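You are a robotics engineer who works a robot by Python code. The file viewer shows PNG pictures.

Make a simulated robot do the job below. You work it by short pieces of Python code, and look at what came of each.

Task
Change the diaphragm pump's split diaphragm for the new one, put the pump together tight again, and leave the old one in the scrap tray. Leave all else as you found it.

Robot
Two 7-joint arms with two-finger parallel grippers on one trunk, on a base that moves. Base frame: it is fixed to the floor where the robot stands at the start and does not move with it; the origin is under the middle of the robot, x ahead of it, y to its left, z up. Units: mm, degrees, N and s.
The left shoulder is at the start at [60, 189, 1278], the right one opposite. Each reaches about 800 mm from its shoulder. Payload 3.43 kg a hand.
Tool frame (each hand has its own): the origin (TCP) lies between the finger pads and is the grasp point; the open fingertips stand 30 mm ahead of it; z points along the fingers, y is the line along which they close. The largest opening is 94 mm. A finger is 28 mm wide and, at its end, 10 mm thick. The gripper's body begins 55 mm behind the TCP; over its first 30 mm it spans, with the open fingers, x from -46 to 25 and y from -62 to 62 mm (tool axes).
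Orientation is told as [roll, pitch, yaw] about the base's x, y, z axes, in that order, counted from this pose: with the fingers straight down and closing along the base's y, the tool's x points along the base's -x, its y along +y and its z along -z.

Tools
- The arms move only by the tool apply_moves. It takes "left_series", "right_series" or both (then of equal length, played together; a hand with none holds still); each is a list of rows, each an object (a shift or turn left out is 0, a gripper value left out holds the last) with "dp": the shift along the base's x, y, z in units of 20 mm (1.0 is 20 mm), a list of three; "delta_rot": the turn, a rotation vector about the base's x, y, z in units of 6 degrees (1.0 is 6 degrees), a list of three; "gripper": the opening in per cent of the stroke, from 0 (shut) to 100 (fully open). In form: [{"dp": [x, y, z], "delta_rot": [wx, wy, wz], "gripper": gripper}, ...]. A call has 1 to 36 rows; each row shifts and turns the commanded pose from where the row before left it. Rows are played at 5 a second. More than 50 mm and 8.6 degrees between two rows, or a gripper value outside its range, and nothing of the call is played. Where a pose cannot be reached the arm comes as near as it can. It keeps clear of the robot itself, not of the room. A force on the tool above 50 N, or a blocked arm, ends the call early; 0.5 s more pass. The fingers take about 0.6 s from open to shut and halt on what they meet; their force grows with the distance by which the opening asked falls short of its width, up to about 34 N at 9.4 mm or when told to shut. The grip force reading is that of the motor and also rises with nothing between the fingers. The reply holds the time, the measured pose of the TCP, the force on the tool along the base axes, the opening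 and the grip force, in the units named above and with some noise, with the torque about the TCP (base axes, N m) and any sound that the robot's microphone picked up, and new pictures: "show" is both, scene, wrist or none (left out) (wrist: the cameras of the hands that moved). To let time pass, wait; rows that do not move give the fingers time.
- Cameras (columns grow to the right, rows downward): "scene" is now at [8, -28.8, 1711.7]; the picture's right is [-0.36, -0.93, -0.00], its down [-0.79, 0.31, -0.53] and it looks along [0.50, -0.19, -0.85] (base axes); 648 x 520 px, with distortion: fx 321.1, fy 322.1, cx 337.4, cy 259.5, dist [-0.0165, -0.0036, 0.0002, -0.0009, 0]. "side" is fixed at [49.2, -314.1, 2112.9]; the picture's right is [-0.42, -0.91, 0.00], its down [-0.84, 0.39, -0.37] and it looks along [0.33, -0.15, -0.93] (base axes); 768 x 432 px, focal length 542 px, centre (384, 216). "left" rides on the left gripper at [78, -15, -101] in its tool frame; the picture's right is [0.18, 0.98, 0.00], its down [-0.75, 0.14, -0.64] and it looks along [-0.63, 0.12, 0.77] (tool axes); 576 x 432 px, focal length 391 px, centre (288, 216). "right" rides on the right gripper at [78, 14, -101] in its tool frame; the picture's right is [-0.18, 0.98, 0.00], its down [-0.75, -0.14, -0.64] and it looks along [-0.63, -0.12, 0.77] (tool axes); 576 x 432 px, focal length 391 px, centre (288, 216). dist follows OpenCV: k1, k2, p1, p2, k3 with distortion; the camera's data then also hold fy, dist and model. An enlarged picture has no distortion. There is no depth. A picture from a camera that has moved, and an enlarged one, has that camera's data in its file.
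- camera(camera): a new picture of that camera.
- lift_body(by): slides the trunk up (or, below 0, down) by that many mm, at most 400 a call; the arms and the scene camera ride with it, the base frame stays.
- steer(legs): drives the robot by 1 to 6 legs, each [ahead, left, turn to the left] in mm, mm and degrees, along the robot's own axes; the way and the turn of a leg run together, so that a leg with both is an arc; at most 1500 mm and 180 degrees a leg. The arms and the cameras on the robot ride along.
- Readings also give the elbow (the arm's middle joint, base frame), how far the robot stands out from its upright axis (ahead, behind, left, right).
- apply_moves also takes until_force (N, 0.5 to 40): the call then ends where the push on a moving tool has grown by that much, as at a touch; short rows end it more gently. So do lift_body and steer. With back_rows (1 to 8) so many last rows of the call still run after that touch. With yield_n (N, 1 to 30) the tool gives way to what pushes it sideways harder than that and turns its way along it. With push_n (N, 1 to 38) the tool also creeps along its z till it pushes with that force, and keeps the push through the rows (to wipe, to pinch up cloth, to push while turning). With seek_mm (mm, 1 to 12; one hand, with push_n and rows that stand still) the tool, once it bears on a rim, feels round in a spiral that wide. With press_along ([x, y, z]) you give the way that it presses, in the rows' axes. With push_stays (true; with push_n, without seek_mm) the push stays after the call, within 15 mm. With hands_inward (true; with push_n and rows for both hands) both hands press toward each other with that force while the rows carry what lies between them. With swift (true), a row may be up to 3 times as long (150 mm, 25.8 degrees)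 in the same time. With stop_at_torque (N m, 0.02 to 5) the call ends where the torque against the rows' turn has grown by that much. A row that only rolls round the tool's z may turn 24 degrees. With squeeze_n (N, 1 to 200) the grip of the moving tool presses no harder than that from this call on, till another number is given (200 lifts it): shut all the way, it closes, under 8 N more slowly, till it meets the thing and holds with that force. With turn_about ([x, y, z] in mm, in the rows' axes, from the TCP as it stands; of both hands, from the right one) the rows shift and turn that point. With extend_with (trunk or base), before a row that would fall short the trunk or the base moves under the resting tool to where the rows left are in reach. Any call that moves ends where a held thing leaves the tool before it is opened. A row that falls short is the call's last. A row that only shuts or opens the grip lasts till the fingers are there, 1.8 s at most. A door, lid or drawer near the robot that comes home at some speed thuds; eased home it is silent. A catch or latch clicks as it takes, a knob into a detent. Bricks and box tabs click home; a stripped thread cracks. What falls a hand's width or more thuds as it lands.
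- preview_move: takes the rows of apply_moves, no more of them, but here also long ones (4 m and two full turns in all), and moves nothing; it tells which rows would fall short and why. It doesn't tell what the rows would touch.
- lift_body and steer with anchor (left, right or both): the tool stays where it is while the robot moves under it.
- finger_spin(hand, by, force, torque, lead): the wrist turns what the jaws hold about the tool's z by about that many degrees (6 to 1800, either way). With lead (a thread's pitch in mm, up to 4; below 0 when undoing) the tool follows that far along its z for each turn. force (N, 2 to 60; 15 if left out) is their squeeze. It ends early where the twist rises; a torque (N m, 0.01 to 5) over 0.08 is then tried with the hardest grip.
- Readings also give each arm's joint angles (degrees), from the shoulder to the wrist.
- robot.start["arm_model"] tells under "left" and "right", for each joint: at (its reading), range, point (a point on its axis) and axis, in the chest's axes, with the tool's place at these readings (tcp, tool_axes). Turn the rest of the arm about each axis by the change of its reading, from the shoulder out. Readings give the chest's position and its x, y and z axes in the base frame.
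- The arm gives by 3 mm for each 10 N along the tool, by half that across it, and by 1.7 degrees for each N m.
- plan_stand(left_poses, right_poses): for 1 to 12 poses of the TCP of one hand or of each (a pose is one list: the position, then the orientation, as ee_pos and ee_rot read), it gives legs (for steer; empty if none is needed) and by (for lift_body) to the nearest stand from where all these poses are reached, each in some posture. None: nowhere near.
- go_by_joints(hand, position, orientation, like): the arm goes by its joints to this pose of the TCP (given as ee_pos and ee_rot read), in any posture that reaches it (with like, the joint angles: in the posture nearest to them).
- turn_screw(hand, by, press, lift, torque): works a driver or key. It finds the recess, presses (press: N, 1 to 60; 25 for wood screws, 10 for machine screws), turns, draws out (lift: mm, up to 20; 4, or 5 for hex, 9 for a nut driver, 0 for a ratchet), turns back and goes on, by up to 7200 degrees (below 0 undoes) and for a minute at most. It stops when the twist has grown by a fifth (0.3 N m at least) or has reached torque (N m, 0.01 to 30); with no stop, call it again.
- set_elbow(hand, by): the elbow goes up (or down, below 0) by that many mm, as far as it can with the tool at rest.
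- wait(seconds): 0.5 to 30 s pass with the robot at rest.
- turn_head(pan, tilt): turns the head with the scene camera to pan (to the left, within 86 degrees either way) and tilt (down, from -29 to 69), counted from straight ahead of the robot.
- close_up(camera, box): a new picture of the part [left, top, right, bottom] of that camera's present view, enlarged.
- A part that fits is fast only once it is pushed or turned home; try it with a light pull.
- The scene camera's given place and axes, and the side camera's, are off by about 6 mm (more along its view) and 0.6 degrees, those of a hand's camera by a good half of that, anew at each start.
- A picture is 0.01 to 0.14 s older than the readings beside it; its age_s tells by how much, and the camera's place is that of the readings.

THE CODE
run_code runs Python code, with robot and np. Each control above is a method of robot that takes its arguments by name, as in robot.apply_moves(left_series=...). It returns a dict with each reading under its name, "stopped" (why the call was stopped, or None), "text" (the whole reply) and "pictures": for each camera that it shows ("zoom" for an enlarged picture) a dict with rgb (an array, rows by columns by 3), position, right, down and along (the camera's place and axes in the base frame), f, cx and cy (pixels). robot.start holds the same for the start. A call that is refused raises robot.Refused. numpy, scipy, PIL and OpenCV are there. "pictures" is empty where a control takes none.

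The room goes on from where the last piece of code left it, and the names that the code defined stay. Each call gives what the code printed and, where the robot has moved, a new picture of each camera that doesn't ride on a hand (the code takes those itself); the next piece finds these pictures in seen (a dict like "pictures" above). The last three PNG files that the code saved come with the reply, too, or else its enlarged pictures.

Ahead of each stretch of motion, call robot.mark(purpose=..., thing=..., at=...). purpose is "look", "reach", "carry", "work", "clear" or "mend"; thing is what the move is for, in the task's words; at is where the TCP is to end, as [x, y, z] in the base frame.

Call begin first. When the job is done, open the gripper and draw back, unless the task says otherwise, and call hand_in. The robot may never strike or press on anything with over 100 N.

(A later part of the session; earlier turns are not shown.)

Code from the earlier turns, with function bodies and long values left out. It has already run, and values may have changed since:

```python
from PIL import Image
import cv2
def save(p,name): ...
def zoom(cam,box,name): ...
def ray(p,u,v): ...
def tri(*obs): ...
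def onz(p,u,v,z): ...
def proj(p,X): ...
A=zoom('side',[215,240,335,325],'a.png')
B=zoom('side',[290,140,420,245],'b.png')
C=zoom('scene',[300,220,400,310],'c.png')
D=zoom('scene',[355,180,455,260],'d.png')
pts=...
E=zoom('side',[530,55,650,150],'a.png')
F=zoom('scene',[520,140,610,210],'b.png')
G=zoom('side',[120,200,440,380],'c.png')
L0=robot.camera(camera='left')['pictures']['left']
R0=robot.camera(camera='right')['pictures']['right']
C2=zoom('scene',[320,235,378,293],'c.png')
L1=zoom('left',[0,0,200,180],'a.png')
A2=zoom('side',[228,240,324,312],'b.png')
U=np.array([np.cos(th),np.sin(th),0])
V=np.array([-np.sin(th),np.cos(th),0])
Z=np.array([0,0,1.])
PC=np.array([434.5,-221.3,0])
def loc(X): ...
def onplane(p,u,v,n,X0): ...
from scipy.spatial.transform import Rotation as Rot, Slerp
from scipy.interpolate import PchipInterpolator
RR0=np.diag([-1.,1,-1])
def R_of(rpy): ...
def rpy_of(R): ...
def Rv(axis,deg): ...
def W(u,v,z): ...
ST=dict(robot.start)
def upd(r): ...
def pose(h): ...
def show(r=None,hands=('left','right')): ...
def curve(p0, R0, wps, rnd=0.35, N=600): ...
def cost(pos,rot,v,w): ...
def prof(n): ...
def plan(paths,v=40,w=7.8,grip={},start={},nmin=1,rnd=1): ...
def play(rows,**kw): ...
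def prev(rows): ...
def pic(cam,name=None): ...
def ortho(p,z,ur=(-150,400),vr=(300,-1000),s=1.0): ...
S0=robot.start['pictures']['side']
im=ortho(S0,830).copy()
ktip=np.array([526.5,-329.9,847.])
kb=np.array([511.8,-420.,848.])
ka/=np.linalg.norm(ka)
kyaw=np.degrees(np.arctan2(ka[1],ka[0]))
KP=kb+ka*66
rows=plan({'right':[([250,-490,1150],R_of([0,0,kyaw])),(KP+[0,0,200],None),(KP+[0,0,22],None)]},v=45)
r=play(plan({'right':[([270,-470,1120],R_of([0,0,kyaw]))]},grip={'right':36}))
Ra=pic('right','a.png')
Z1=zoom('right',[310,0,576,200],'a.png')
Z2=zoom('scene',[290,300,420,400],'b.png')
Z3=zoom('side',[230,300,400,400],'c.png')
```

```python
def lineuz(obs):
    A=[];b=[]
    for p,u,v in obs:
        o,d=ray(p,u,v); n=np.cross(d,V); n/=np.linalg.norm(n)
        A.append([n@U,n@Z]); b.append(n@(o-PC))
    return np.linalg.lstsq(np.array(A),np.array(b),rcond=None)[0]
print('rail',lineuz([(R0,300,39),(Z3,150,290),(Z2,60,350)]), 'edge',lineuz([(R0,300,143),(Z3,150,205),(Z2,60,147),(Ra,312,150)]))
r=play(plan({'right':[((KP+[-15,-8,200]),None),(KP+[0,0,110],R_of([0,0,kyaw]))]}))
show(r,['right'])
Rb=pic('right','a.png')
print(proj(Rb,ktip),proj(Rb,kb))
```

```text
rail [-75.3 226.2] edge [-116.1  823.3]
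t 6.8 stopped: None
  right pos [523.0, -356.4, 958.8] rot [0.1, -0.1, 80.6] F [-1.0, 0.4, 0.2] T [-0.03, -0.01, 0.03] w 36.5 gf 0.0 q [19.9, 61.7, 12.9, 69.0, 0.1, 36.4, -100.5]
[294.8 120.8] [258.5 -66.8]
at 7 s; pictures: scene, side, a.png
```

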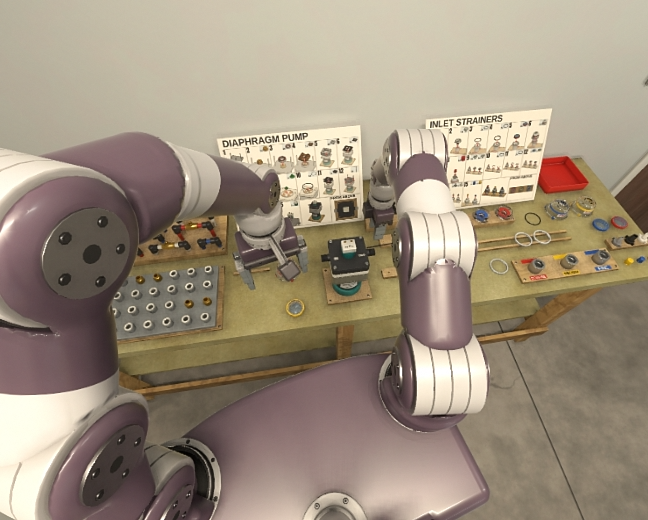

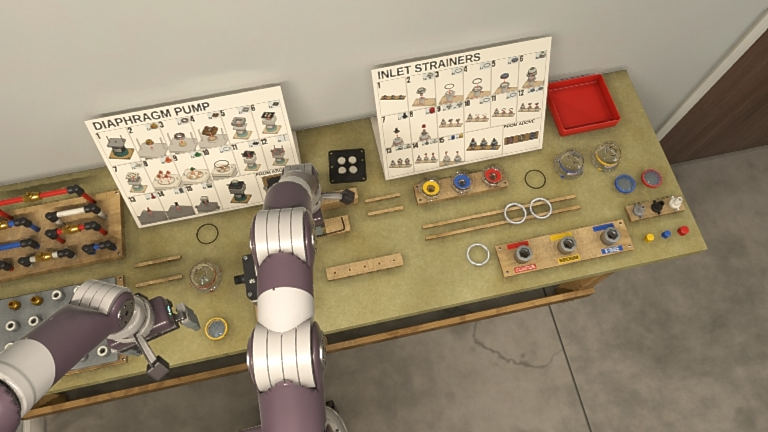

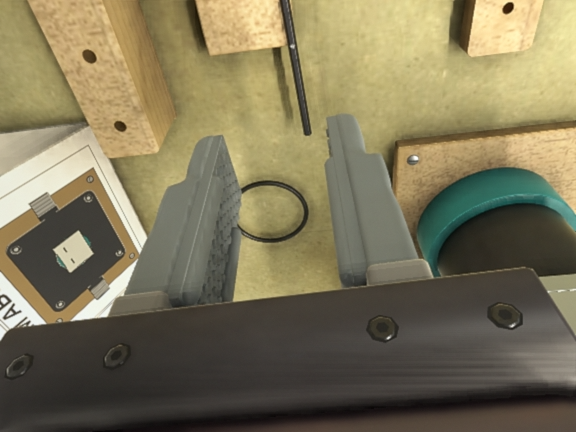

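```python
from scipy.optimize import least_squares
_zoom=zoom
def zoom(cam,box,name=None):
    p=dict(robot.close_up(camera=cam,box=box)['pictures']['zoom']); p['cam']=cam
    if cam in('left','right'): p['tp'],p['tR']=pose(cam)
    if name: save(p,name)
    return p
for p in (A,B,E,G,A2,Z3,S0): p['cam']='side'
for p in (C,D,F,C2,Z2): p['cam']='scene'
L1['cam']='left'; Z1['cam']='right'
def blob(p,u,v,r=7,dark=True):
    g=cv2.cvtColor(p['rgb'],cv2.COLOR_RGB2GRAY).astype(float)
    for it in range(3):
        x0,y0=max(int(round(u))-r,0),max(int(round(v))-r,0); w=g[y0:int(round(v))+r+1,x0:int(round(u))+r+1]
        if not dark: w=-w
        yy,xx=np.mgrid[y0:y0+w.shape[0],x0:x0+w.shape[1]]
        bg=np.median(np.r_[w[0],w[-1],w[:,0],w[:,-1]]); lo=w.min()
        m=np.clip(((bg*0.65+lo*0.35)-w)/(0.3*(bg-lo)+1e-6),0,1)*(((xx-u)**2+(yy-v)**2)<=r*r)
        u,v=(m*xx).sum()/m.sum(),(m*yy).sum()/m.sum()
    return u,v
def crops(items,name,r=24,k=5,cols=5):
    tiles=[]
    for p,u,v,*lab in items:
        M=np.array([[k,0,-k*(u-r)],[0,k,-k*(v-r)]],float)
        t=cv2.warpAffine(p['rgb'],M,(2*r*k,2*r*k),flags=cv2.INTER_CUBIC); c=r*k
        for a,b in (((c-14,c),(c-4,c)),((c+4,c),(c+14,c)),((c,c-14),(c,c-4)),((c,c+4),(c,c+14))): cv2.line(t,a,b,(255,0,255),1)
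        cv2.putText(t,(lab[0] if lab else '')+' %.1f,%.1f'%(u,v),(2,14),0,0.45,(0,255,255),1); tiles.append(t)
    while len(tiles)%cols: tiles.append(np.zeros_like(tiles[0]))
    Image.fromarray(np.vstack([np.hstack(tiles[i:i+cols]) for i in range(0,len(tiles),cols)])).save(name)
CAL={c:np.zeros(6) for c in('side','scene','left','right')}
def fix(p,cal=None):
    c=(cal or CAL)[p['cam']]; M=np.array([p['right'],p['down'],p['along']],float).T
    M2=M@Rot.from_rotvec(np.radians(c[3:])).as_matrix(); q=dict(p)
    q['position']=np.array(p['position'])+M@c[:3]; q['right'],q['down'],q['along']=M2.T
    return q
OBS=[];PTS={}
def add(name,p,u,v,sig=None,b=0,dark=True):
    if b: u,v=blob(p,u,v,b,dark)
    base={'side':542,'scene':321,'left':391,'right':391}[p['cam']]
    OBS.append((name,p,float(u),float(v),sig or max(0.7,0.35*p['f']/base)))
def ba(extra=None,verbose=True):
    names=sorted({o[0] for o in OBS}); names=[n for n in names if sum(o[0]==n for o in OBS)>=2]
    for n in names:
        if n not in PTS: PTS[n]=tri(*[(fix(p),u,v) for m,p,u,v,s in OBS if m==n])[0]
    cams=list(CAL); x0=np.r_[np.concatenate([CAL[c] for c in cams]),np.concatenate([PTS[n] for n in names])]
    sg={'side':[4,4,7,.4,.4,.4],'scene':[4,4,7,.4,.4,.4],'left':[2,2,3,.25,.25,.25],'right':[2,2,3,.25,.25,.25]}
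    obs=[o for o in OBS if o[0] in names]
    def f(x):
        cal={c:x[6*i:6*i+6] for i,c in enumerate(cams)}; P={n:x[24+3*i:27+3*i] for i,n in enumerate(names)}; cache={}
        res=[]
        for n,p,u,v,s in obs:
            if id(p) not in cache: cache[id(p)]=fix(p,cal)
            res+=list((proj(cache[id(p)],P[n])-[u,v])/s)
        for c in cams: res+=list(cal[c]/sg[c])
        if extra: res+=list(extra(P,cal))
        return np.array(res)
    s=least_squares(f,x0,loss='soft_l1',f_scale=2); x=s.x
    for i,c in enumerate(cams): CAL[c]=x[6*i:6*i+6]
    for i,n in enumerate(names): PTS[n]=x[24+3*i:27+3*i]
    cov=np.linalg.inv(s.jac.T@s.jac); sd=np.sqrt(np.diag(cov))
    if verbose:
        for i,c in enumerate(cams): print(c,np.round(CAL[c],2).tolist(),'sd',np.round(sd[6*i:6*i+6],2).tolist())
        rr=s.fun[:2*len(obs)].reshape(-1,2)
        for i,n in enumerate(names): print(n,PTS[n],'sd',sd[24+3*i:27+3*i],[o[1]['cam'][:2]+':%.1f'%np.linalg.norm(e) for o,e in zip(obs,rr) if o[0]==n])
for n,a,c in [('sBL',(200,105),(153,55)),('sBR',(427,60),(425,20)),('sFL',(228,325),(194,287)),('sFR',(460,277),(479,250))]:
    add(n,A2,*a);add(n,C2,*c)
add('sFL',L1,170,211)
add('bFL',A,307,389);add('bFL',C,208,464);add('bFL',L1,380,49)
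add('bFR',A,550,338);add('bFR',C,429,433)
for n in ('rack1','rack2','rack3','rack4'):
    add(n,B,*pts[n][0],b=9);add(n,D,*pts[n][1],b=9)
add('rack1',Rb,120,126,b=9);add('rack2',Rb,89,56,b=11)
add('ktip',B,192,408);add('ktip',D,76,438);add('ktip',Rb,307,133,1.2);add('ktip',Ra,126,214,1.2)
add('kshort',B,330,318);add('kshort',D,235,353);add('kshort',Ra,57,152,1.2)
for i,q in enumerate([(516,174),(551,166),(587,159),(622,152),(657,145)]): add('st%d'%(i+1),G,*q,b=5)
add('st1',C,547,300,b=8);add('st2',C,614,292,b=8);add('st1',A,689,166,b=9);add('st1',Rb,508,8,b=7)
for n,q in [('st2',(185,141)),('st3',(174,107)),('st4',(162,70)),('st5',(149,27))]: add(n,Ra,*q,b=4)
for n,q in [('st1',(361,240)),('st2',(387,240)),('st3',(413,241))]: add(n,R0,*q,b=3)
add('bBR',Rb,413,159);add('bBR',Ra,266,217);add('bFR',Ra,281,276)
items=[(p,u,v,n) for n,p,u,v,s in OBS if p['cam'] in('left','right')]
crops(items,'a.png',r=16,k=6,cols=6)
ba()
```

```text
Traceback (most recent call last):
  File "code13", line 79, in <module>
    for n,q in [('st1',(361,240)),('st2',(387,240)),('st3',(413,241))]: add(n,R0,*q,b=3)
                                                                        ~~~^^^^^^^^^^^^^
  File "code13", line 40, in add
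    base={'side':542,'scene':321,'left':391,'right':391}[p['cam']]
                                                         ~^^^^^^^
KeyError: 'cam'
at 7 s; pictures: none, as the robot has not moved
```

```python
R0=dict(R0);R0['cam']='right';L0=dict(L0);L0['cam']='left'
for n,q in [('st1',(413,241)),('st2',(387,240)),('st3',(361,240))]: pass
for n in ('st1','st2','st3','st4','st5'):
    X=tri(*[(p,u,v) for m,p,u,v,s in OBS if m==n])[0]; print(n,X,proj(R0,X))
add('bBR',Rb,413,159);add('bBR',Ra,266,217);add('bFR',Ra,281,276)
items=[(p,u,v,n) for n,p,u,v,s in OBS if p['cam'] in('left','right')]+[(R0,387,240,'R0')]
crops(items,'a.png',r=16,k=6,cols=6)
ba()
```

```text
st1 [ 415.2 -354.7  858. ] [466.4 240.4]
st2 [ 410.2 -390.2  853.7] [439.7 239.2]
st3 [ 402.6 -426.3  857.9] [414.5 240.8]
st4 [ 395.1 -461.6  856.7] [388.8 239.7]
st5 [ 387.4 -497.2  855.7] [362.9 238.7]
side [-1.59, 0.65, -0.61, -0.03, 0.19, 0.03] sd [3.57, 3.41, 4.77, 0.16, 0.18, 0.21]
scene [3.56, -4.4, 11.52, 0.1, 0.2, 0.11] sd [3.18, 3.28, 5.44, 0.21, 0.21, 0.27]
left [0.2, 0.47, -1.35, 0.1, 0.05, 0.02] sd [1.79, 1.6, 2.71, 0.21, 0.23, 0.24]
right [0.96, -0.19, 1.54, 0.42, 0.23, -0.04] sd [1.81, 1.8, 2.44, 0.27, 0.15, 0.21]
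bBR [ 432.5 -133.7  638.5] sd [2.3 3.9 4.9] ['ri:1.8', 'ri:18.6']
bFL [ 389.6 -159.3  866.4] sd [2.4 2.  5.4] ['si:0.3', 'sc:0.5', 'le:0.3']
bFR [ 351.  -256.4  944.5] sd [2.  2.3 3.5] ['si:20.4', 'sc:20.6', 'ri:2.0']
kshort [ 536.4 -428.3  864.4] sd [2.5 2.3 4. ] ['si:0.2', 'sc:0.7', 'ri:0.5']
ktip [ 517.5 -331.5  866.3] sd [1.9 2.1 3. ] ['si:0.2', 'sc:0.3', 'ri:0.8', 'ri:2.3']
rack1 [ 595.1 -376.7  891.2] sd [2.3 2.1 3.3] ['si:0.7', 'sc:0.1', 'ri:0.2']
rack2 [ 588.  -407.6  891.6] sd [2.5 2.  3.8] ['si:0.7', 'sc:0.2', 'ri:0.1']
rack3 [ 582.1 -439.4  889.9] sd [3.1 2.4 5.1] ['si:0.0', 'sc:0.0']
rack4 [ 575.3 -470.7  889.5] sd [3.1 2.5 5.2] ['si:0.0', 'sc:0.0']
sBL [ 474.6 -194.4 1027.3] sd [2.6 2.  4.2] ['si:0.2', 'sc:0.2']
sBR [ 456.2 -271.9 1028.9] sd [2.4 2.  4. ] ['si:0.1', 'sc:0.1']
sFL [ 396.5 -176.9 1028. ] sd [2.2 1.9 3.4] ['si:0.3', 'sc:0.7', 'le:0.2']
sFR [ 378.6 -254.2 1029.7] sd [2.2 1.9 4.1] ['si:0.0', 'sc:0.0']
st1 [ 413.8 -357.6  862.9] sd [1.9 2.  2.6] ['si:0.6', 'sc:0.5', 'si:0.5', 'ri:0.3']
st2 [ 406.8 -393.3  860. ] sd [2.1 2.2 3.6] ['si:1.1', 'sc:1.1', 'ri:0.6']
st3 [ 399.5 -428.   857.9] sd [2.3 2.3 4.4] ['si:0.1', 'ri:0.1']
st4 [ 391.8 -463.2  857.6] sd [2.4 2.3 4.8] ['si:0.2', 'ri:0.1']
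st5 [ 383.8 -498.5  857.7] sd [2.5 2.3 5.5] ['si:0.2', 'ri:0.1']
at 7 s; pictures: a.png
```

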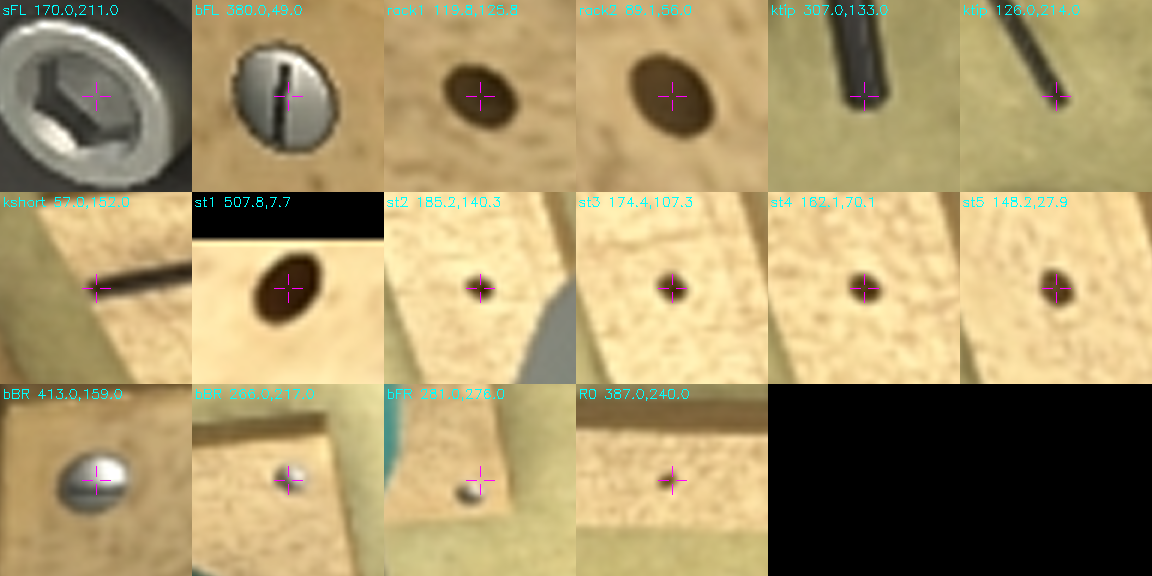

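```python
OBS[:]=[o for o in OBS if not(o[1] is Ra and o[0] in('bBR','bFR','ktip')) and not (o[1] is L1) and not(o[0]=='bBR')]
add('bFR',Ra,266.3,217);add('bFL',Ra,279.3,277.8);add('ktip',Ra,126,214,1.2)
add('bFL',L1,379.5,49.2);add('sFL',L1,167.5,212.5)
add('bBR',Rb,412.5,159.5)
for n,q in [('st5',(361,240)),('st4',(386,240)),('st3',(413,241))]: add(n,R0,*q,b=3,sig=0.9)
add('bBL',C,181,290)
for n in ('rack1','rack2','rack3','rack4'): print(n,proj(fix(Ra),PTS[n]))
crops([(Ra,*proj(fix(Ra),PTS[n]),n) for n in ('rack1','rack2','rack3')]+[(p,u,v,n) for n,p,u,v,s in OBS if p is R0],'a.png',r=16,k=6,cols=6)
PTS.clear()
for c in CAL: CAL[c]=np.zeros(6)
ba()
```

```text
rack1 [ 34.5 219.8]
rack2 [ 18.1 196.9]
rack3 [ -0.3 170. ]
rack4 [-20.3 141.2]
side [0.17, -0.19, 0.83, -0.05, 0.1, 0.02] sd [3.45, 3.39, 4.17, 0.16, 0.15, 0.18]
scene [2.16, -0.81, 6.63, 0.34, 0.24, 0.12] sd [3.01, 2.97, 4.36, 0.19, 0.19, 0.24]
left [0.86, -0.17, -0.04, 0.05, 0.1, 0.05] sd [1.75, 1.47, 2.51, 0.19, 0.22, 0.24]
right [1.34, 0.04, -1.28, -0.11, 0.29, -0.03] sd [1.55, 1.56, 1.9, 0.17, 0.14, 0.16]
bFL [ 390.9 -158.9  862.6] sd [1.4 1.4 3.3] ['si:0.2', 'sc:0.2', 'ri:0.0', 'le:0.1']
bFR [ 365.9 -268.   864.1] sd [1.3 1.3 3.2] ['si:0.4', 'sc:0.3', 'ri:0.5']
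kshort [ 534.6 -427.2  869.8] sd [2.  1.4 3.6] ['si:0.3', 'sc:0.4', 'ri:0.2']
ktip [ 516.9 -331.   869.5] sd [1.3 1.3 2.8] ['si:0.5', 'sc:0.1', 'ri:0.6', 'ri:0.8']
rack1 [ 594.7 -376.4  893.8] sd [1.9 1.3 3.1] ['si:0.2', 'sc:0.0', 'ri:0.1']
rack2 [ 587.6 -407.4  894. ] sd [2.1 1.2 3.6] ['si:0.2', 'sc:0.1', 'ri:0.0']
rack3 [ 580.8 -438.7  893.7] sd [2.6 1.6 4.9] ['si:0.0', 'sc:0.0']
rack4 [ 573.9 -469.9  893.6] sd [2.6 1.7 4.9] ['si:0.0', 'sc:0.0']
sBL [ 475.7 -194.2 1025.7] sd [2.2 1.5 4. ] ['si:0.2', 'sc:0.2']
sBR [ 456.9 -272.  1028.2] sd [2.  1.4 3.8] ['si:0.2', 'sc:0.3']
sFL [ 397.6 -176.8 1026.1] sd [1.6 1.4 2.8] ['si:0.0', 'sc:0.2', 'le:0.1']
sFR [ 379.5 -254.4 1027.6] sd [1.8 1.3 3.8] ['si:0.1', 'sc:0.1']
st1 [ 413.2 -357.3  865.6] sd [1.  1.  2.5] ['si:0.7', 'sc:0.2', 'si:0.3', 'ri:0.2']
st2 [ 405.6 -392.2  865.3] sd [1.4 1.2 3.2] ['si:0.4', 'sc:0.4', 'ri:0.1']
st3 [ 398.  -427.   864.4] sd [1.7 1.1 3.7] ['si:0.2', 'ri:0.1', 'ri:0.3']
st4 [ 390.3 -462.1  864.2] sd [1.8 1.1 3.9] ['si:0.1', 'ri:0.1', 'ri:0.1']
st5 [ 382.3 -497.2  864.4] sd [1.9 1.1 4.1] ['si:0.1', 'ri:0.2', 'ri:0.3']
at 7 s; pictures: a.png
```

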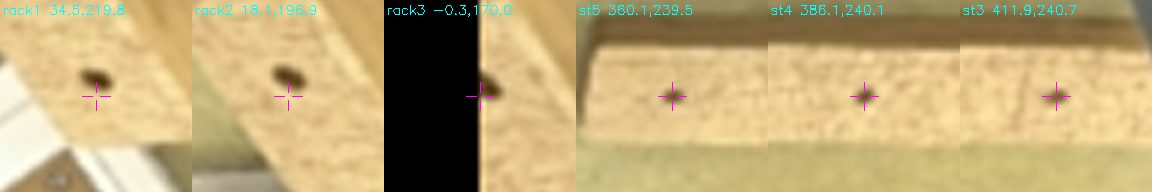

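```python
add('rack1',Ra,34.5,217,b=4);add('rack2',Ra,18,194,b=4)
LEVEL=[['sBL','sBR','sFL','sFR'],['rack1','rack2','rack3','rack4'],['st1','st2','st3','st4','st5'],['bFL','bFR'],['ktip','kshort']]
def extra(P,cal):
    r=[]
    for g in LEVEL:
        g=[n for n in g if n in P]; z=np.array([P[n][2] for n in g]); r+=list((z-z.mean())/0.2)
    return r
ba(extra)
zk=PTS['ktip'][2]
a1=onz(fix(Rb),307,133,zk);a2=onz(fix(Rb),285.5,0,zk); print(a1,a2,np.degrees(np.arctan2(*(a1-a2)[1::-1])))
for q in [(192,407.5),(265,387),(318,372.5),(330,317),(338,352)]: print(onz(fix(B),*q,zk))
for q in [(76,438),(160,425),(235,411),(235,352),(248,390)]: print(onz(fix(D),*q,zk))
print('blk',onz(fix(Rb),210,53,zk-2),onz(fix(Rb),283,45,zk-2))
print('bench',tri((fix(B),193,299),(fix(D),68,336)), tri((fix(B),291,168),(fix(D),174,209)))
```

```text
side [0.31, -0.16, 0.27, -0.05, 0.09, -0.01] sd [3.45, 3.37, 3.78, 0.15, 0.15, 0.17]
scene [2.28, -0.78, 7.54, 0.33, 0.23, 0.11] sd [2.9, 2.83, 3.9, 0.19, 0.18, 0.22]
left [0.72, -0.18, -0.27, 0.07, 0.08, 0.05] sd [1.7, 1.46, 2.42, 0.19, 0.22, 0.24]
right [1.51, -0.14, -1.44, -0.19, 0.3, -0.06] sd [1.36, 1.55, 1.84, 0.12, 0.09, 0.14]
bFL [ 390.3 -158.9  864. ] sd [1.2 1.3 2.9] ['si:0.3', 'sc:0.4', 'ri:0.4', 'le:0.1']
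bFR [ 365.8 -267.7  864.1] sd [1.1 1.1 2.9] ['si:0.5', 'sc:0.3', 'ri:0.7']
kshort [ 534.6 -426.9  869.8] sd [1.4 1.2 2.7] ['si:0.4', 'sc:0.3', 'ri:0.3']
ktip [ 516.7 -330.8  869.7] sd [1.2 1.2 2.7] ['si:0.5', 'sc:0.2', 'ri:0.5', 'ri:0.6']
rack1 [ 594.9 -376.1  893.3] sd [1.6 1.2 2.9] ['si:0.2', 'sc:0.1', 'ri:0.1', 'ri:0.1']
rack2 [ 587.9 -407.3  893.3] sd [1.6 1.2 2.9] ['si:0.2', 'sc:0.1', 'ri:0.1', 'ri:0.2']
rack3 [ 580.9 -438.6  893.3] sd [1.7 1.4 2.9] ['si:0.0', 'sc:0.0']
rack4 [ 574.  -469.7  893.3] sd [1.7 1.4 2.9] ['si:0.0', 'sc:0.1']
sBL [ 474.8 -194.  1027.2] sd [1.6 1.4 2.5] ['si:0.3', 'sc:0.4']
sBR [ 457.2 -271.9 1027.2] sd [1.5 1.3 2.5] ['si:0.3', 'sc:0.4']
sFL [ 397.  -176.6 1027.2] sd [1.4 1.3 2.5] ['si:0.1', 'sc:0.2', 'le:0.1']
sFR [ 379.6 -254.3 1027.2] sd [1.3 1.2 2.5] ['si:0.1', 'sc:0.2']
st1 [ 413.1 -357.2  865.6] sd [0.8 0.9 2.4] ['si:0.8', 'sc:0.1', 'si:0.4', 'ri:0.3']
st2 [ 405.5 -391.9  865.6] sd [1.1 1.  2.4] ['si:0.3', 'sc:0.4', 'ri:0.0']
st3 [ 397.6 -426.9  865.6] sd [1.  1.  2.4] ['si:0.1', 'ri:0.0', 'ri:0.2']
st4 [ 389.8 -461.9  865.6] sd [1.  1.  2.4] ['si:0.1', 'ri:0.0', 'ri:0.2']
st5 [ 381.9 -497.   865.6] sd [1.  1.  2.4] ['si:0.2', 'ri:0.2', 'ri:0.4']
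[ 516.9 -330.5  869.7] [ 505.9 -394.8  869.7] 80.3301867960101
[ 516.7 -331.1  869.7]
[ 510.4 -375.   869.7]
[ 505.6 -407.1  869.7]
[ 535.2 -427.5  869.7]
[ 512.6 -423.   869.7]
[ 516.5 -330.7  869.7]
[ 508.6 -372.5  869.7]
[ 502.7 -410.8  869.7]
[ 535.5 -427.1  869.7]
[ 511.9 -422.6  869.7]
blk [ 547.6 -385.4  867.7] [ 513.6 -377.   867.7]
bench (array([ 586.4, -358.3,  854.4]), [0.6, 0.6]) (array([ 642.2, -446. ,  856.4]), [0.1, 0.1])
at 7 s; pictures: none, as the robot has not moved
```

```python
kyaw=80.3; ka=np.array([np.cos(np.radians(kyaw)),np.sin(np.radians(kyaw)),0]); ktip=np.array([516.8,-330.7,869.7])
KP=ktip-ka*22
robot.mark(purpose='reach',thing='hex key',at=(KP+[0,0,21]).tolist())
r=play(plan({'right':[(KP+[0,0,50],R_of([0,0,kyaw])),(KP+[0,0,21],None)]},v=20))
show(r,['right'])
Rc=pic('right','a.png'); Rc2=zoom('right',[160,0,400,180],'b.png')
print(proj(fix(Rc),PTS['ktip']),proj(fix(Rc2),PTS['ktip']),proj(fix(Rc2),PTS['bBR']) if 'bBR' in PTS else '')
```

```text
t 9.0 stopped: None
  right pos [512.4, -353.8, 890.1] rot [0.1, -0.1, 80.6] F [0.2, 0.3, 0.5] T [0.01, 0.0, -0.02] w 36.5 gf 0.0 q [20.0, 70.2, 14.7, 64.3, 0.1, 30.8, -100.7]
[291.1 216.2] [314.7 518.8]
at 9 s; pictures: scene, side, a.png, b.png
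```

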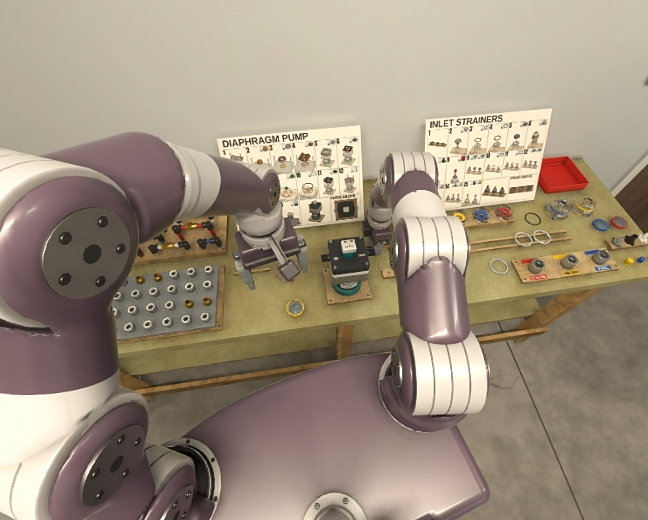

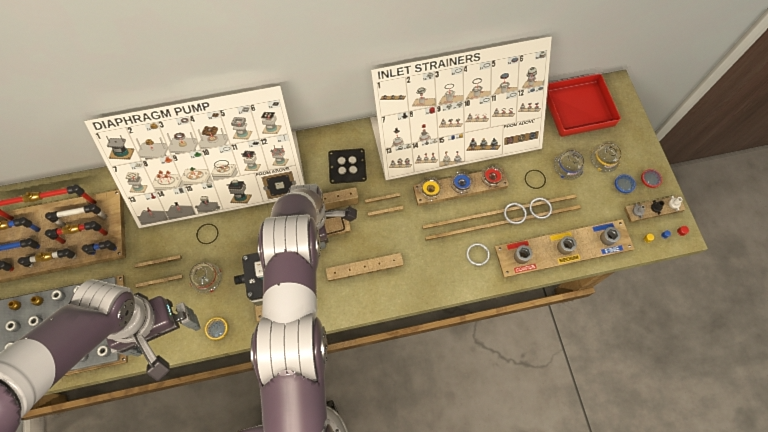

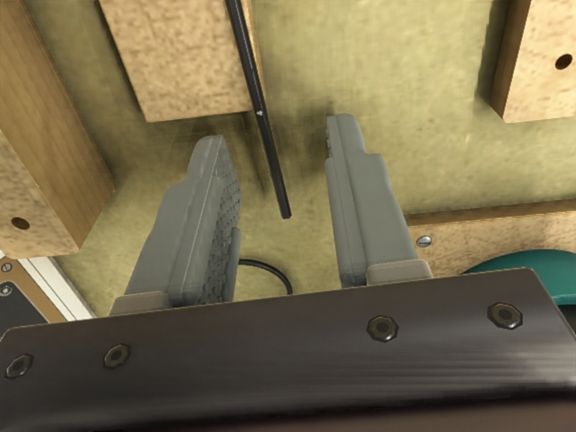

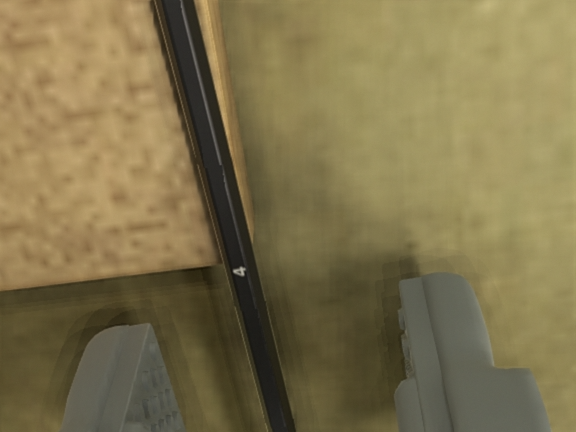

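```python
add('ktip',Rc,286.5,216.5,1.2);add('rack1',Rc,20,223,b=12);add('st1',Rc,564,61,b=11);add('bBR',Rc,424,241)
LEVEL[3].append('bBR')
ba(extra)
def intool(p,X): return p['tR'].T@(np.array(X)-p['tp'])
def toolz(p,u,v,z):
    q=fix(p); return intool(p,onplane(q,u,v,p['tR'][:,2],p['tp']+z*p['tR'][:,2]))
print(toolz(Rc2,150,323,30),toolz(Rc2,399,281,30))
zk=PTS['ktip'][2]
for q in [(286.5,216.5),(260,113),(232,0)]: print(intool(Rc,onz(fix(Rc),*q,zk)))
```

```text
side [-0.06, 0.01, 0.99, -0.09, 0.06, -0.07] sd [3.44, 3.38, 3.58, 0.16, 0.15, 0.17]
scene [2.03, 0.64, 5.8, 0.34, 0.18, 0.13] sd [2.87, 2.82, 3.72, 0.18, 0.18, 0.21]
left [1.63, -0.61, -0.2, 0.11, 0.18, 0.11] sd [1.76, 1.48, 2.43, 0.19, 0.23, 0.24]
right [4.36, 1.14, -0.32, 0.07, 0.1, -0.39] sd [1.37, 1.6, 1.81, 0.09, 0.07, 0.14]
bBR [ 464.2 -288.4  861.8] sd [1.1 1.4 2.5] ['ri:3.1', 'ri:1.7']
bFL [ 389.9 -157.7  861.8] sd [1.2 1.2 2.5] ['si:0.2', 'sc:0.5', 'ri:0.7', 'le:0.2']
bFR [ 365.4 -266.5  861.8] sd [1.1 1.1 2.5] ['si:0.3', 'sc:0.5', 'ri:0.6']
kshort [ 534.  -425.7  869.5] sd [1.3 1.3 2.4] ['si:0.4', 'sc:0.2', 'ri:0.4']
ktip [ 516.1 -329.6  869.5] sd [1.2 1.2 2.4] ['si:0.6', 'sc:0.4', 'ri:1.2', 'ri:0.7', 'ri:1.3']
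rack1 [ 593.9 -375.2  893.5] sd [1.4 1.3 2.4] ['si:0.3', 'sc:0.4', 'ri:3.1', 'ri:0.4', 'ri:1.9']
rack2 [ 586.7 -405.6  893.5] sd [1.2 1.2 2.4] ['si:0.6', 'sc:0.1', 'ri:0.6', 'ri:1.1']
rack3 [ 579.9 -437.1  893.5] sd [1.5 1.4 2.4] ['si:0.1', 'sc:0.1']
rack4 [ 573.  -468.2  893.5] sd [1.5 1.5 2.4] ['si:0.1', 'sc:0.2']
sBL [ 474.4 -192.9 1026.1] sd [1.6 1.3 2.4] ['si:0.3', 'sc:0.4']
sBR [ 456.8 -270.8 1026.1] sd [1.5 1.2 2.4] ['si:0.3', 'sc:0.5']
sFL [ 396.5 -175.5 1026.1] sd [1.4 1.2 2.4] ['si:0.2', 'sc:0.2', 'le:0.1']
sFR [ 379.1 -253.2 1026.1] sd [1.4 1.1 2.4] ['si:0.1', 'sc:0.2']
st1 [ 412.8 -356.1  863.4] sd [0.9 1.  2.3] ['si:0.9', 'sc:0.2', 'si:0.5', 'ri:5.5', 'ri:1.4']
st2 [ 405.4 -390.8  863.4] sd [1.1 1.1 2.3] ['si:0.2', 'sc:0.8', 'ri:0.5']
st3 [ 397.6 -425.8  863.4] sd [1.  1.  2.3] ['si:0.2', 'ri:0.4', 'ri:0.7']
st4 [ 389.9 -460.9  863.4] sd [1.  1.  2.3] ['si:0.1', 'ri:0.3', 'ri:0.5']
st5 [ 382.1 -496.   863.4] sd [1.  1.  2.3] ['si:0.1', 'ri:0.2', 'ri:0.4']
[ 11.1 -18.1  30. ] [11.3 20.8 30. ]
[-24.6  -0.3  20.7]
[21.3 -0.9 20.6]
[55.4 -1.1 20.5]
at 9 s; pictures: none, as the robot has not moved
```

```python
np.set_printoptions(precision=2,suppress=True,linewidth=170)
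for i in range(3):
    r=robot.camera(camera='right'); p=r['pictures']['right']; print(list(r.keys()),p['position'],np.array(p['along'])*100,p['age_s'],blob(p,564,61,11),blob(p,20,223,12))
for p in (Ra,Rb,Rc): print(intool(p,p['position']),p['tR'].T@np.array(p['along'])*100,p['age_s'])
KPICK=pose('right')
r=upd(robot.apply_moves(right_series=[{'gripper':0}],squeeze_n=25))
print(r['text'])
Rd=pic('right','a.png')
```

```text
['stopped', 'text', 'taken', 'pictures'] [ 485.4 -428.   990.2] [ 21.9   60.58 -76.49] 0.049 (np.float64(563.21911018618), np.float64(61.30374852817043)) (np.float64(20.01251201843694), np.float64(222.89837615115837))
['stopped', 'text', 'taken', 'pictures'] [ 485.4 -428.   990.2] [ 21.9   60.58 -76.49] 0.049 (np.float64(563.2348194434438), np.float64(61.29532987367443)) (np.float64(20.019017680834175), np.float64(222.905207085423))
['stopped', 'text', 'taken', 'pictures'] [ 485.4 -428.   990.2] [ 21.9   60.58 -76.49] 0.049 (np.float64(563.2280691373078), np.float64(61.29533204746212)) (np.float64(20.00392378812378), np.float64(222.89837039279044))
[ 77.48  15.31 -99.23] [-63.19 -11.89  76.58] 0.048
[  77.06   16.07 -100.51] [-63.07 -11.8   76.7 ] 0.022
[  77.44   14.69 -100.21] [-63.21 -11.85  76.58] 0.049
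t: 10.9
left_ee_pos: [349.1, -37.5, 1182.0]
left_ee_rot: [0.2, 0.1, 0.0]
left_force: [-0.5, -0.3, -0.2]
left_mean force: [-0.24, -0.04, -0.15]
left_wrist_torque: [0.02, -0.01, 0.0]
left_width: 94.0
left_finger_force: 0.0
left_joint angles: [-38.1, 17.6, 8.6, 109.2, -0.1, 44.6, 38.1]
left_elbow: [178.4, 98.7, 1558.5]
right_ee_pos: [512.8, -353.4, 890.1]
right_ee_rot: [0.1, -0.3, 80.6]
right_force: [-1.8, -0.2, 0.6]
right_mean force: [-0.11, -0.11, 0.15]
right_wrist_torque: [0.02, 0.0, 0.0]
right_width: 3.4
right_finger_force: 21.0
right_joint angles: [20.0, 70.3, 14.6, 64.2, 0.5, 31.0, -101.1]
right_elbow: [352.9, -290.9, 1308.6]
right joints allow a turn about the tool's z of: [270.0, -70.0]
trunk travel left (down, up): [-850.0, 140.0]
robot x, y, heading: [2.0, -2.1, -0.1]
stands out: [564.0, 230.0, 279.0, 455.0]
chest position: [1.8, -1.4, 1278.1]
chest axes: [[1.0, 0.0, -0.0019], [0.0, 1.0, 0.0012], [0.0019, -0.0012, 1.0]]
head pan, tilt: [-21.1, 57.7]
at 11 s; pictures: scene, side, a.png
```

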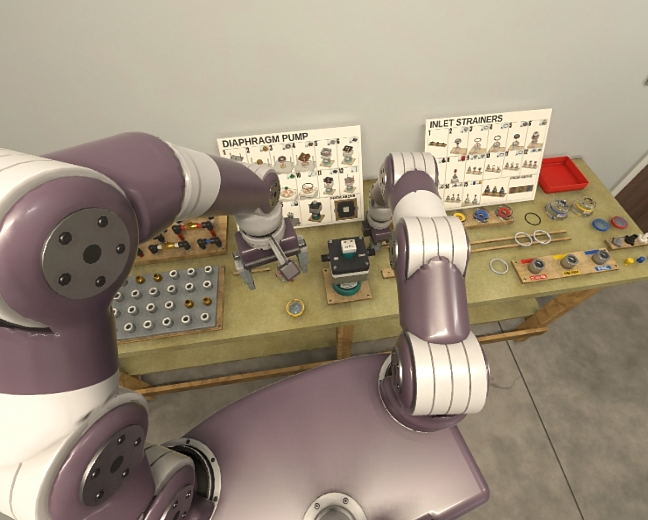

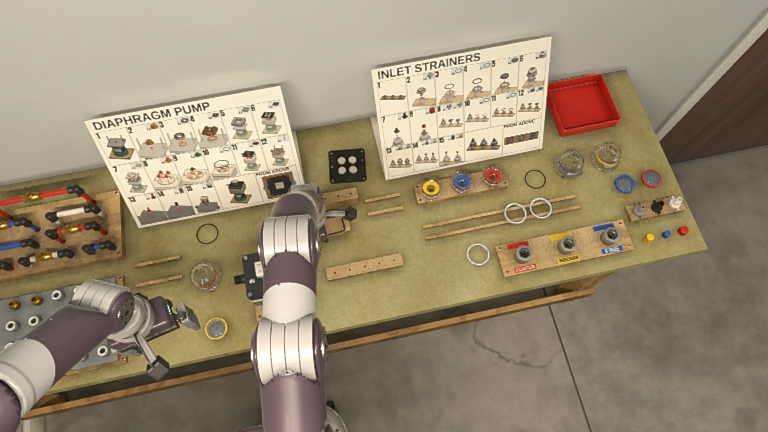

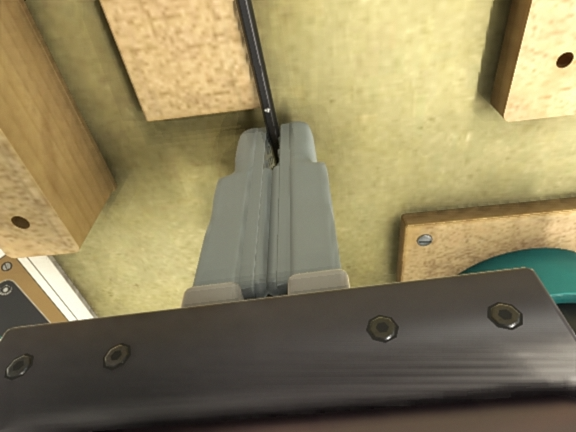

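```python
KPICK=pose('right')
PCold=PC.copy()
PC=np.mean([PTS[n] for n in('sBL','sBR','sFL','sFR')],0)*[1,1,0]
th=np.radians(-12.7); U=np.array([np.cos(th),np.sin(th),0]); V=np.array([-np.sin(th),np.cos(th),0])
for q in [(243.5,0),(268,110),(277,160)]: print(toolz(Rd,*q,20.6))
def frame(x=None,y=None,z=None):
    z=np.array(z,float);z/=np.linalg.norm(z)
    if x is not None:
        x=np.array(x,float);x=x-z*(x@z);x/=np.linalg.norm(x);y=np.cross(z,x)
    else:
        y=np.array(y,float);y=y-z*(y@z);y/=np.linalg.norm(y);x=np.cross(y,z)
    return np.array([x,y,z]).T
c30,s30=np.cos(np.radians(30)),0.5
aH=np.array([s30,-1,-c30])/2**.5; zR=np.array([s30,1,-c30])/2**.5
RRH=frame(x=-aH,z=zR); RLH=frame(y=zR,z=aH)
PRH=np.array([410,-80,1145.]); TH=PRH+RRH@[-24.6,0,20.6]; PLH=TH-76*aH; PLpre=PLH-65*aH
print(rpy_of(RRH),rpy_of(RLH),TH,PLH,PLpre)
def handpts(w=30,key=None):
    P=[]
    for sx in(-1,1):
        for sy in(-1,1):
            P+=[[14*sx,sy*(w/2+10),30],[14*sx,sy*(w/2+20),-10]]
            for z in(-55,-85): P.append([25 if sx>0 else -46,62*sy,z])
            for dz in(-20,20): P.append([85+18*sx,32*sy,-105+dz])
    return np.array(P+(key or []),float)
def trace(h,rows,start=None):
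    p,R=start or pose(h); out=[(p.copy(),R)]
    for r in rows:
        p=p+20*np.array(r.get('dp',[0,0,0])); R=Rot.from_rotvec(np.radians(6*np.array(r.get('delta_rot',[0,0,0])))).as_matrix()@R; out.append((p.copy(),R))
    return out
BOX={'pump':([-50,-50,850],[50,50,1027]),'ports':([-10,-72,1000],[10,72,1022]),'switch':([-19,-19,1020],[19,19,1070])}
def clear(tr,P,boxes=None):
    best=(1e9,)
    for i,(p,R) in enumerate(tr):
        X=(P@R.T+p-PC)@np.array([U,V,Z]).T
        for n,(lo,hi) in (boxes or BOX).items():
            d=np.linalg.norm(np.maximum(0,np.maximum(np.array(lo)-X,X-np.array(hi))),axis=1)
            if d.min()<best[0]: best=(round(d.min(),1),i,n,P[d.argmin()])
    return best
p0,_=pose('right')
mid=Slerp([0,1],Rot.from_matrix([R_of([0,0,20]),RRH]))(0.55).as_matrix()
rows=plan({'right':[(p0+[2,-2,60],R_of([0,0,76])),([512,-345,1110],R_of([0,0,20])),([465,-235,1160],mid),(PRH,RRH)],'left':[(PLpre,RLH)]},grip={'left':(30,0.2)})
print(len(rows['right_series']))
prev(rows)
tr=trace('right',rows['right_series']); tl=trace('left',rows['left_series'])
KR=[[67,0,20],[67,-35,20],[-25,0,20]]
print(clear(tr,handpts(4,KR)))
print([round(min(np.linalg.norm((handpts(4,KR)@a[1].T+a[0])[:,None]-(handpts(30)@b[1].T+b[0])[None],axis=2).ravel())) for a,b in zip(tr,tl)])
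```

```text
[54.3   2.24 20.6 ]
[21.25  2.14 20.6 ]
[ 1.78  1.32 20.6 ]
[ 39.23  37.76 -63.43] [-45. -30.   0.] [ 425.98  -82.83 1117.32] [ 399.11  -29.09 1163.86] [ 376.13   16.87 1203.67]
25
right hand would fall short: row 12, 13, 14, 15, 17 (row 12: joint 6 at its end (1 is at the shoulder); short by 5.0 mm and 2.0 degrees; another posture of the arm reaches the last pose; with extend_with the robot looks for a place from which the rows are in reach)
(np.float64(11.2), 3, 'pump', array([-46.,  62., -55.]))
[310, 303, 292, 276, 266, 260, 257, 255, 255, 260, 258, 258, 254, 246, 237, 227, 204, 179, 156, 132, 107, 82, 58, 39, 33, 34]
at 11 s; pictures: scene, side
```

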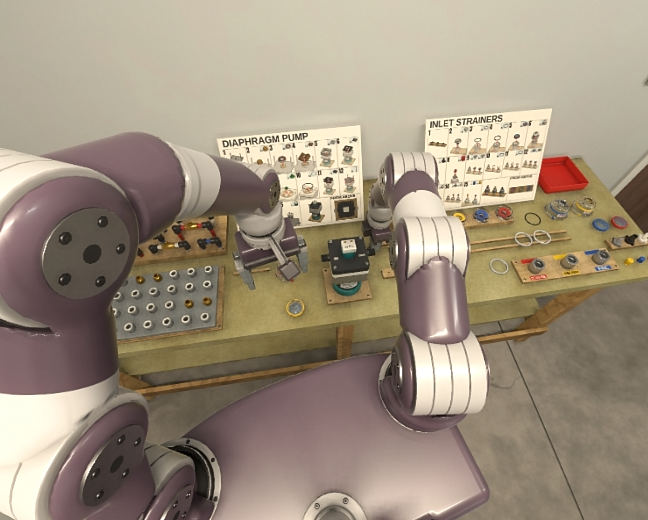

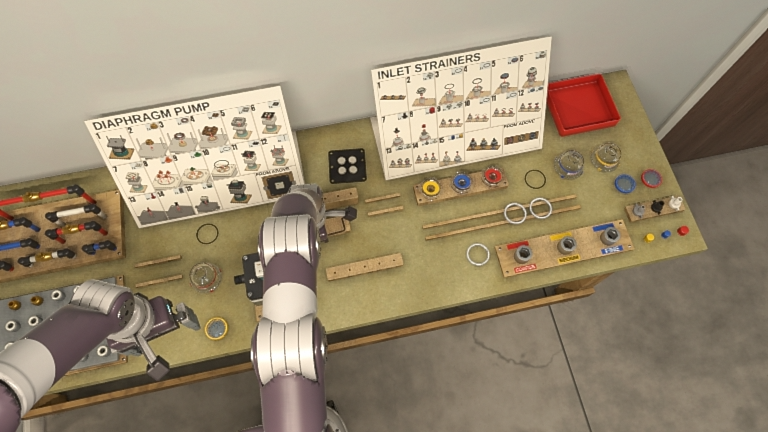

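```python
R2=Rv([0,1,0],-16)@R_of([0,0,35])
mid=Slerp([0,1],Rot.from_matrix([R2,RRH]))(0.55).as_matrix()
rows=plan({'right':[(p0+[4,-6,55],R_of([0,0,80.6])),([522,-362,1010],Rv([0,1,0],-4)@R_of([0,0,72])),([505,-340,1110],R2),([455,-230,1155],mid),(PRH,RRH)],'left':[(PLpre,RLH)]},grip={'left':(30,0.2)})
print(len(rows['right_series']))
pv=prev(rows)
tr=trace('right',rows['right_series']); tl=trace('left',rows['left_series'])
print(clear(tr,handpts(4,KR)), clear(tr[1:],handpts(4,KR)))
```

```text
26
every row is in reach
(np.float64(16.1), 0, 'pump', array([-46.,  62., -55.])) (np.float64(17.6), 0, 'pump', array([-46.,  62., -55.]))
at 11 s; pictures: scene, side
```

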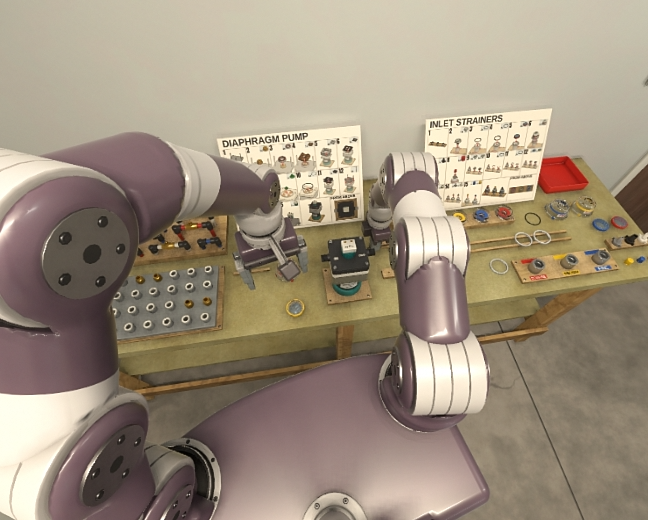

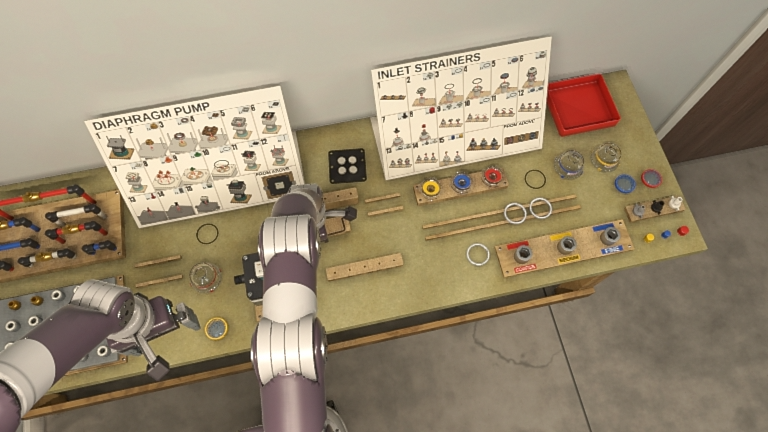

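```python
robot.mark(purpose='carry',thing='hex key',at=PRH.tolist())
r=play(rows); show(r)
Re=pic('right','a.png'); Le=pic('left','b.png')
c=proj(seen['scene'],TH-45*aH); print(c)
S1=zoom('scene',[int(c[0]-50),int(c[1]-40),int(c[0]+50),int(c[1]+40)],'c.png')
```

```text
t 16.7 stopped: None
  left pos [374.5, 19.1, 1203.7] rot [-45.2, -30.2, 0.0] F [0.2, 0.6, 0.2] T [0.01, -0.01, 0.01] w 29.7 gf 0.1 q [-5.7, -7.9, 39.5, 122.1, 99.4, 42.8, -96.0]
  right pos [408.1, -77.9, 1144.4] rot [39.0, 38.2, -63.4] F [0.8, 0.6, 0.6] T [-0.01, 0.0, -0.02] w 3.4 gf 20.8 q [7.2, 15.9, 28.1, 121.8, 97.5, 49.1, -20.8]
[279.87 249.82]
at 17 s; pictures: scene, side, a.png, b.png, c.png
```

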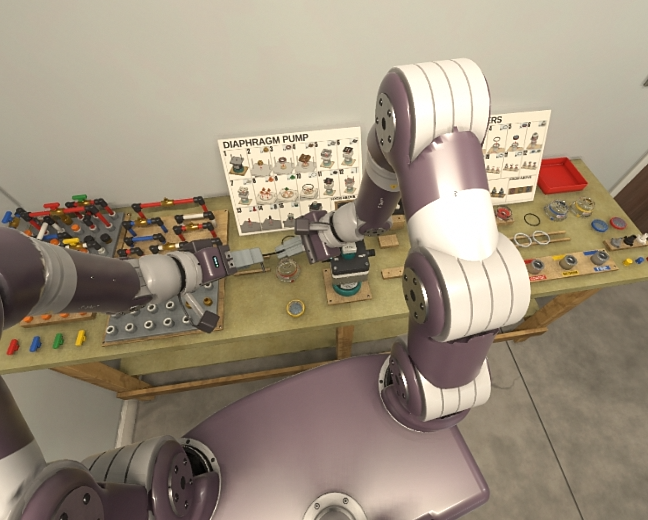

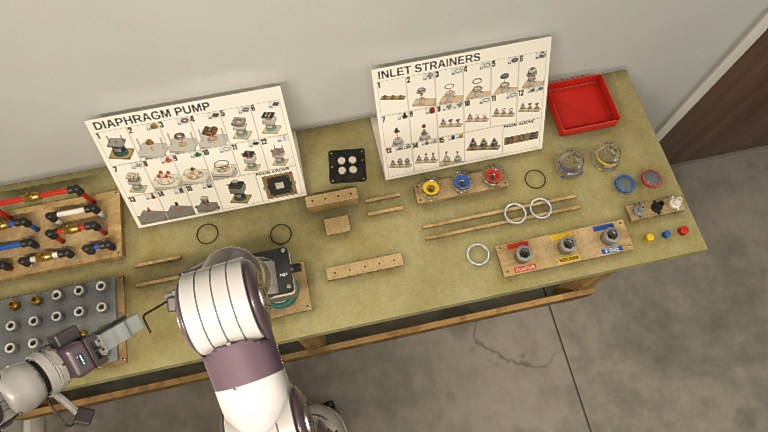

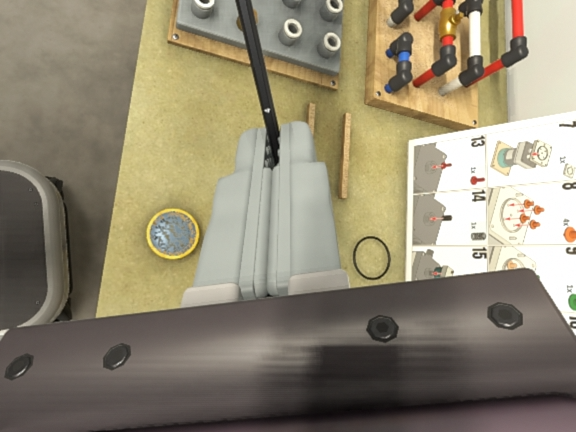

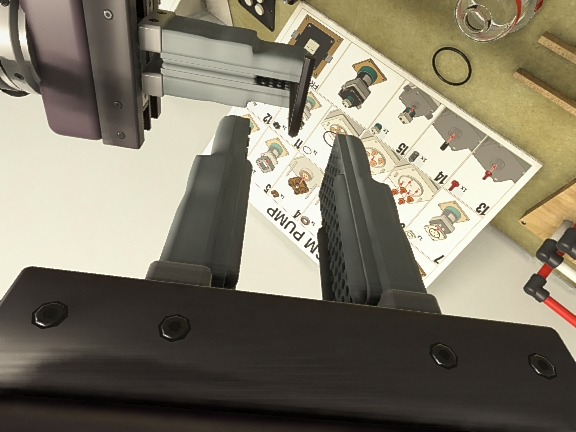

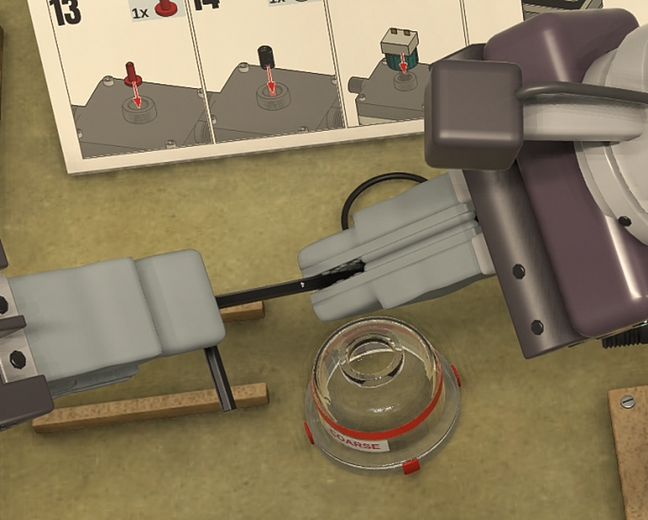

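```python
Le2=zoom('left',[200,20,400,170]); S2=zoom('side',[105,275,205,350])
def overlay(p,segs,name=None,col=(255,0,255),pts=()):
    im=p['rgb'].copy(); q=fix(p)
    for s in segs:
        uv=[tuple(np.round(proj(q,X)*16).astype(int)) for X in s]
        for a,b in zip(uv,uv[1:]): cv2.line(im,a,b,col,1,cv2.LINE_AA,4)
    for X in pts: cv2.circle(im,tuple(np.round(proj(q,X)*16).astype(int)),40,(0,255,255),1,cv2.LINE_AA,4)
    if name: Image.fromarray(im).save(name)
    return im
pr,Rr=pose('right'); pl,Rl=pose('left')
KEYR=np.array([[-24.6,0,20.6],[66.9,0,20.6],[66.9,-34.5,20.6]])
K=KEYR@Rr.T+pr
fing=lambda p,R,w:[[p+R@np.array(x) for x in([11,s*w/2,30],[-11,s*w/2,30])] for s in(-1,1)]
segs=[K]+fing(pl,Rl,29.7)+fing(pr,Rr,3.4)
overlay(Le2,segs,'a.png');overlay(S1,segs,'b.png');overlay(S2,segs,'c.png')
print((K-pl)@Rl)
print(intool(Le,Le['position']),intool(Re,Re['position']))
```

```text
[[  1.1    0.85 141.25]
 [  0.47  -0.04  49.76]
 [ 34.96  -0.28  49.52]]
[  79.22  -14.47 -100.62] [  76.8    16.37 -100.72]
at 17 s; pictures: a.png, b.png, c.png
```

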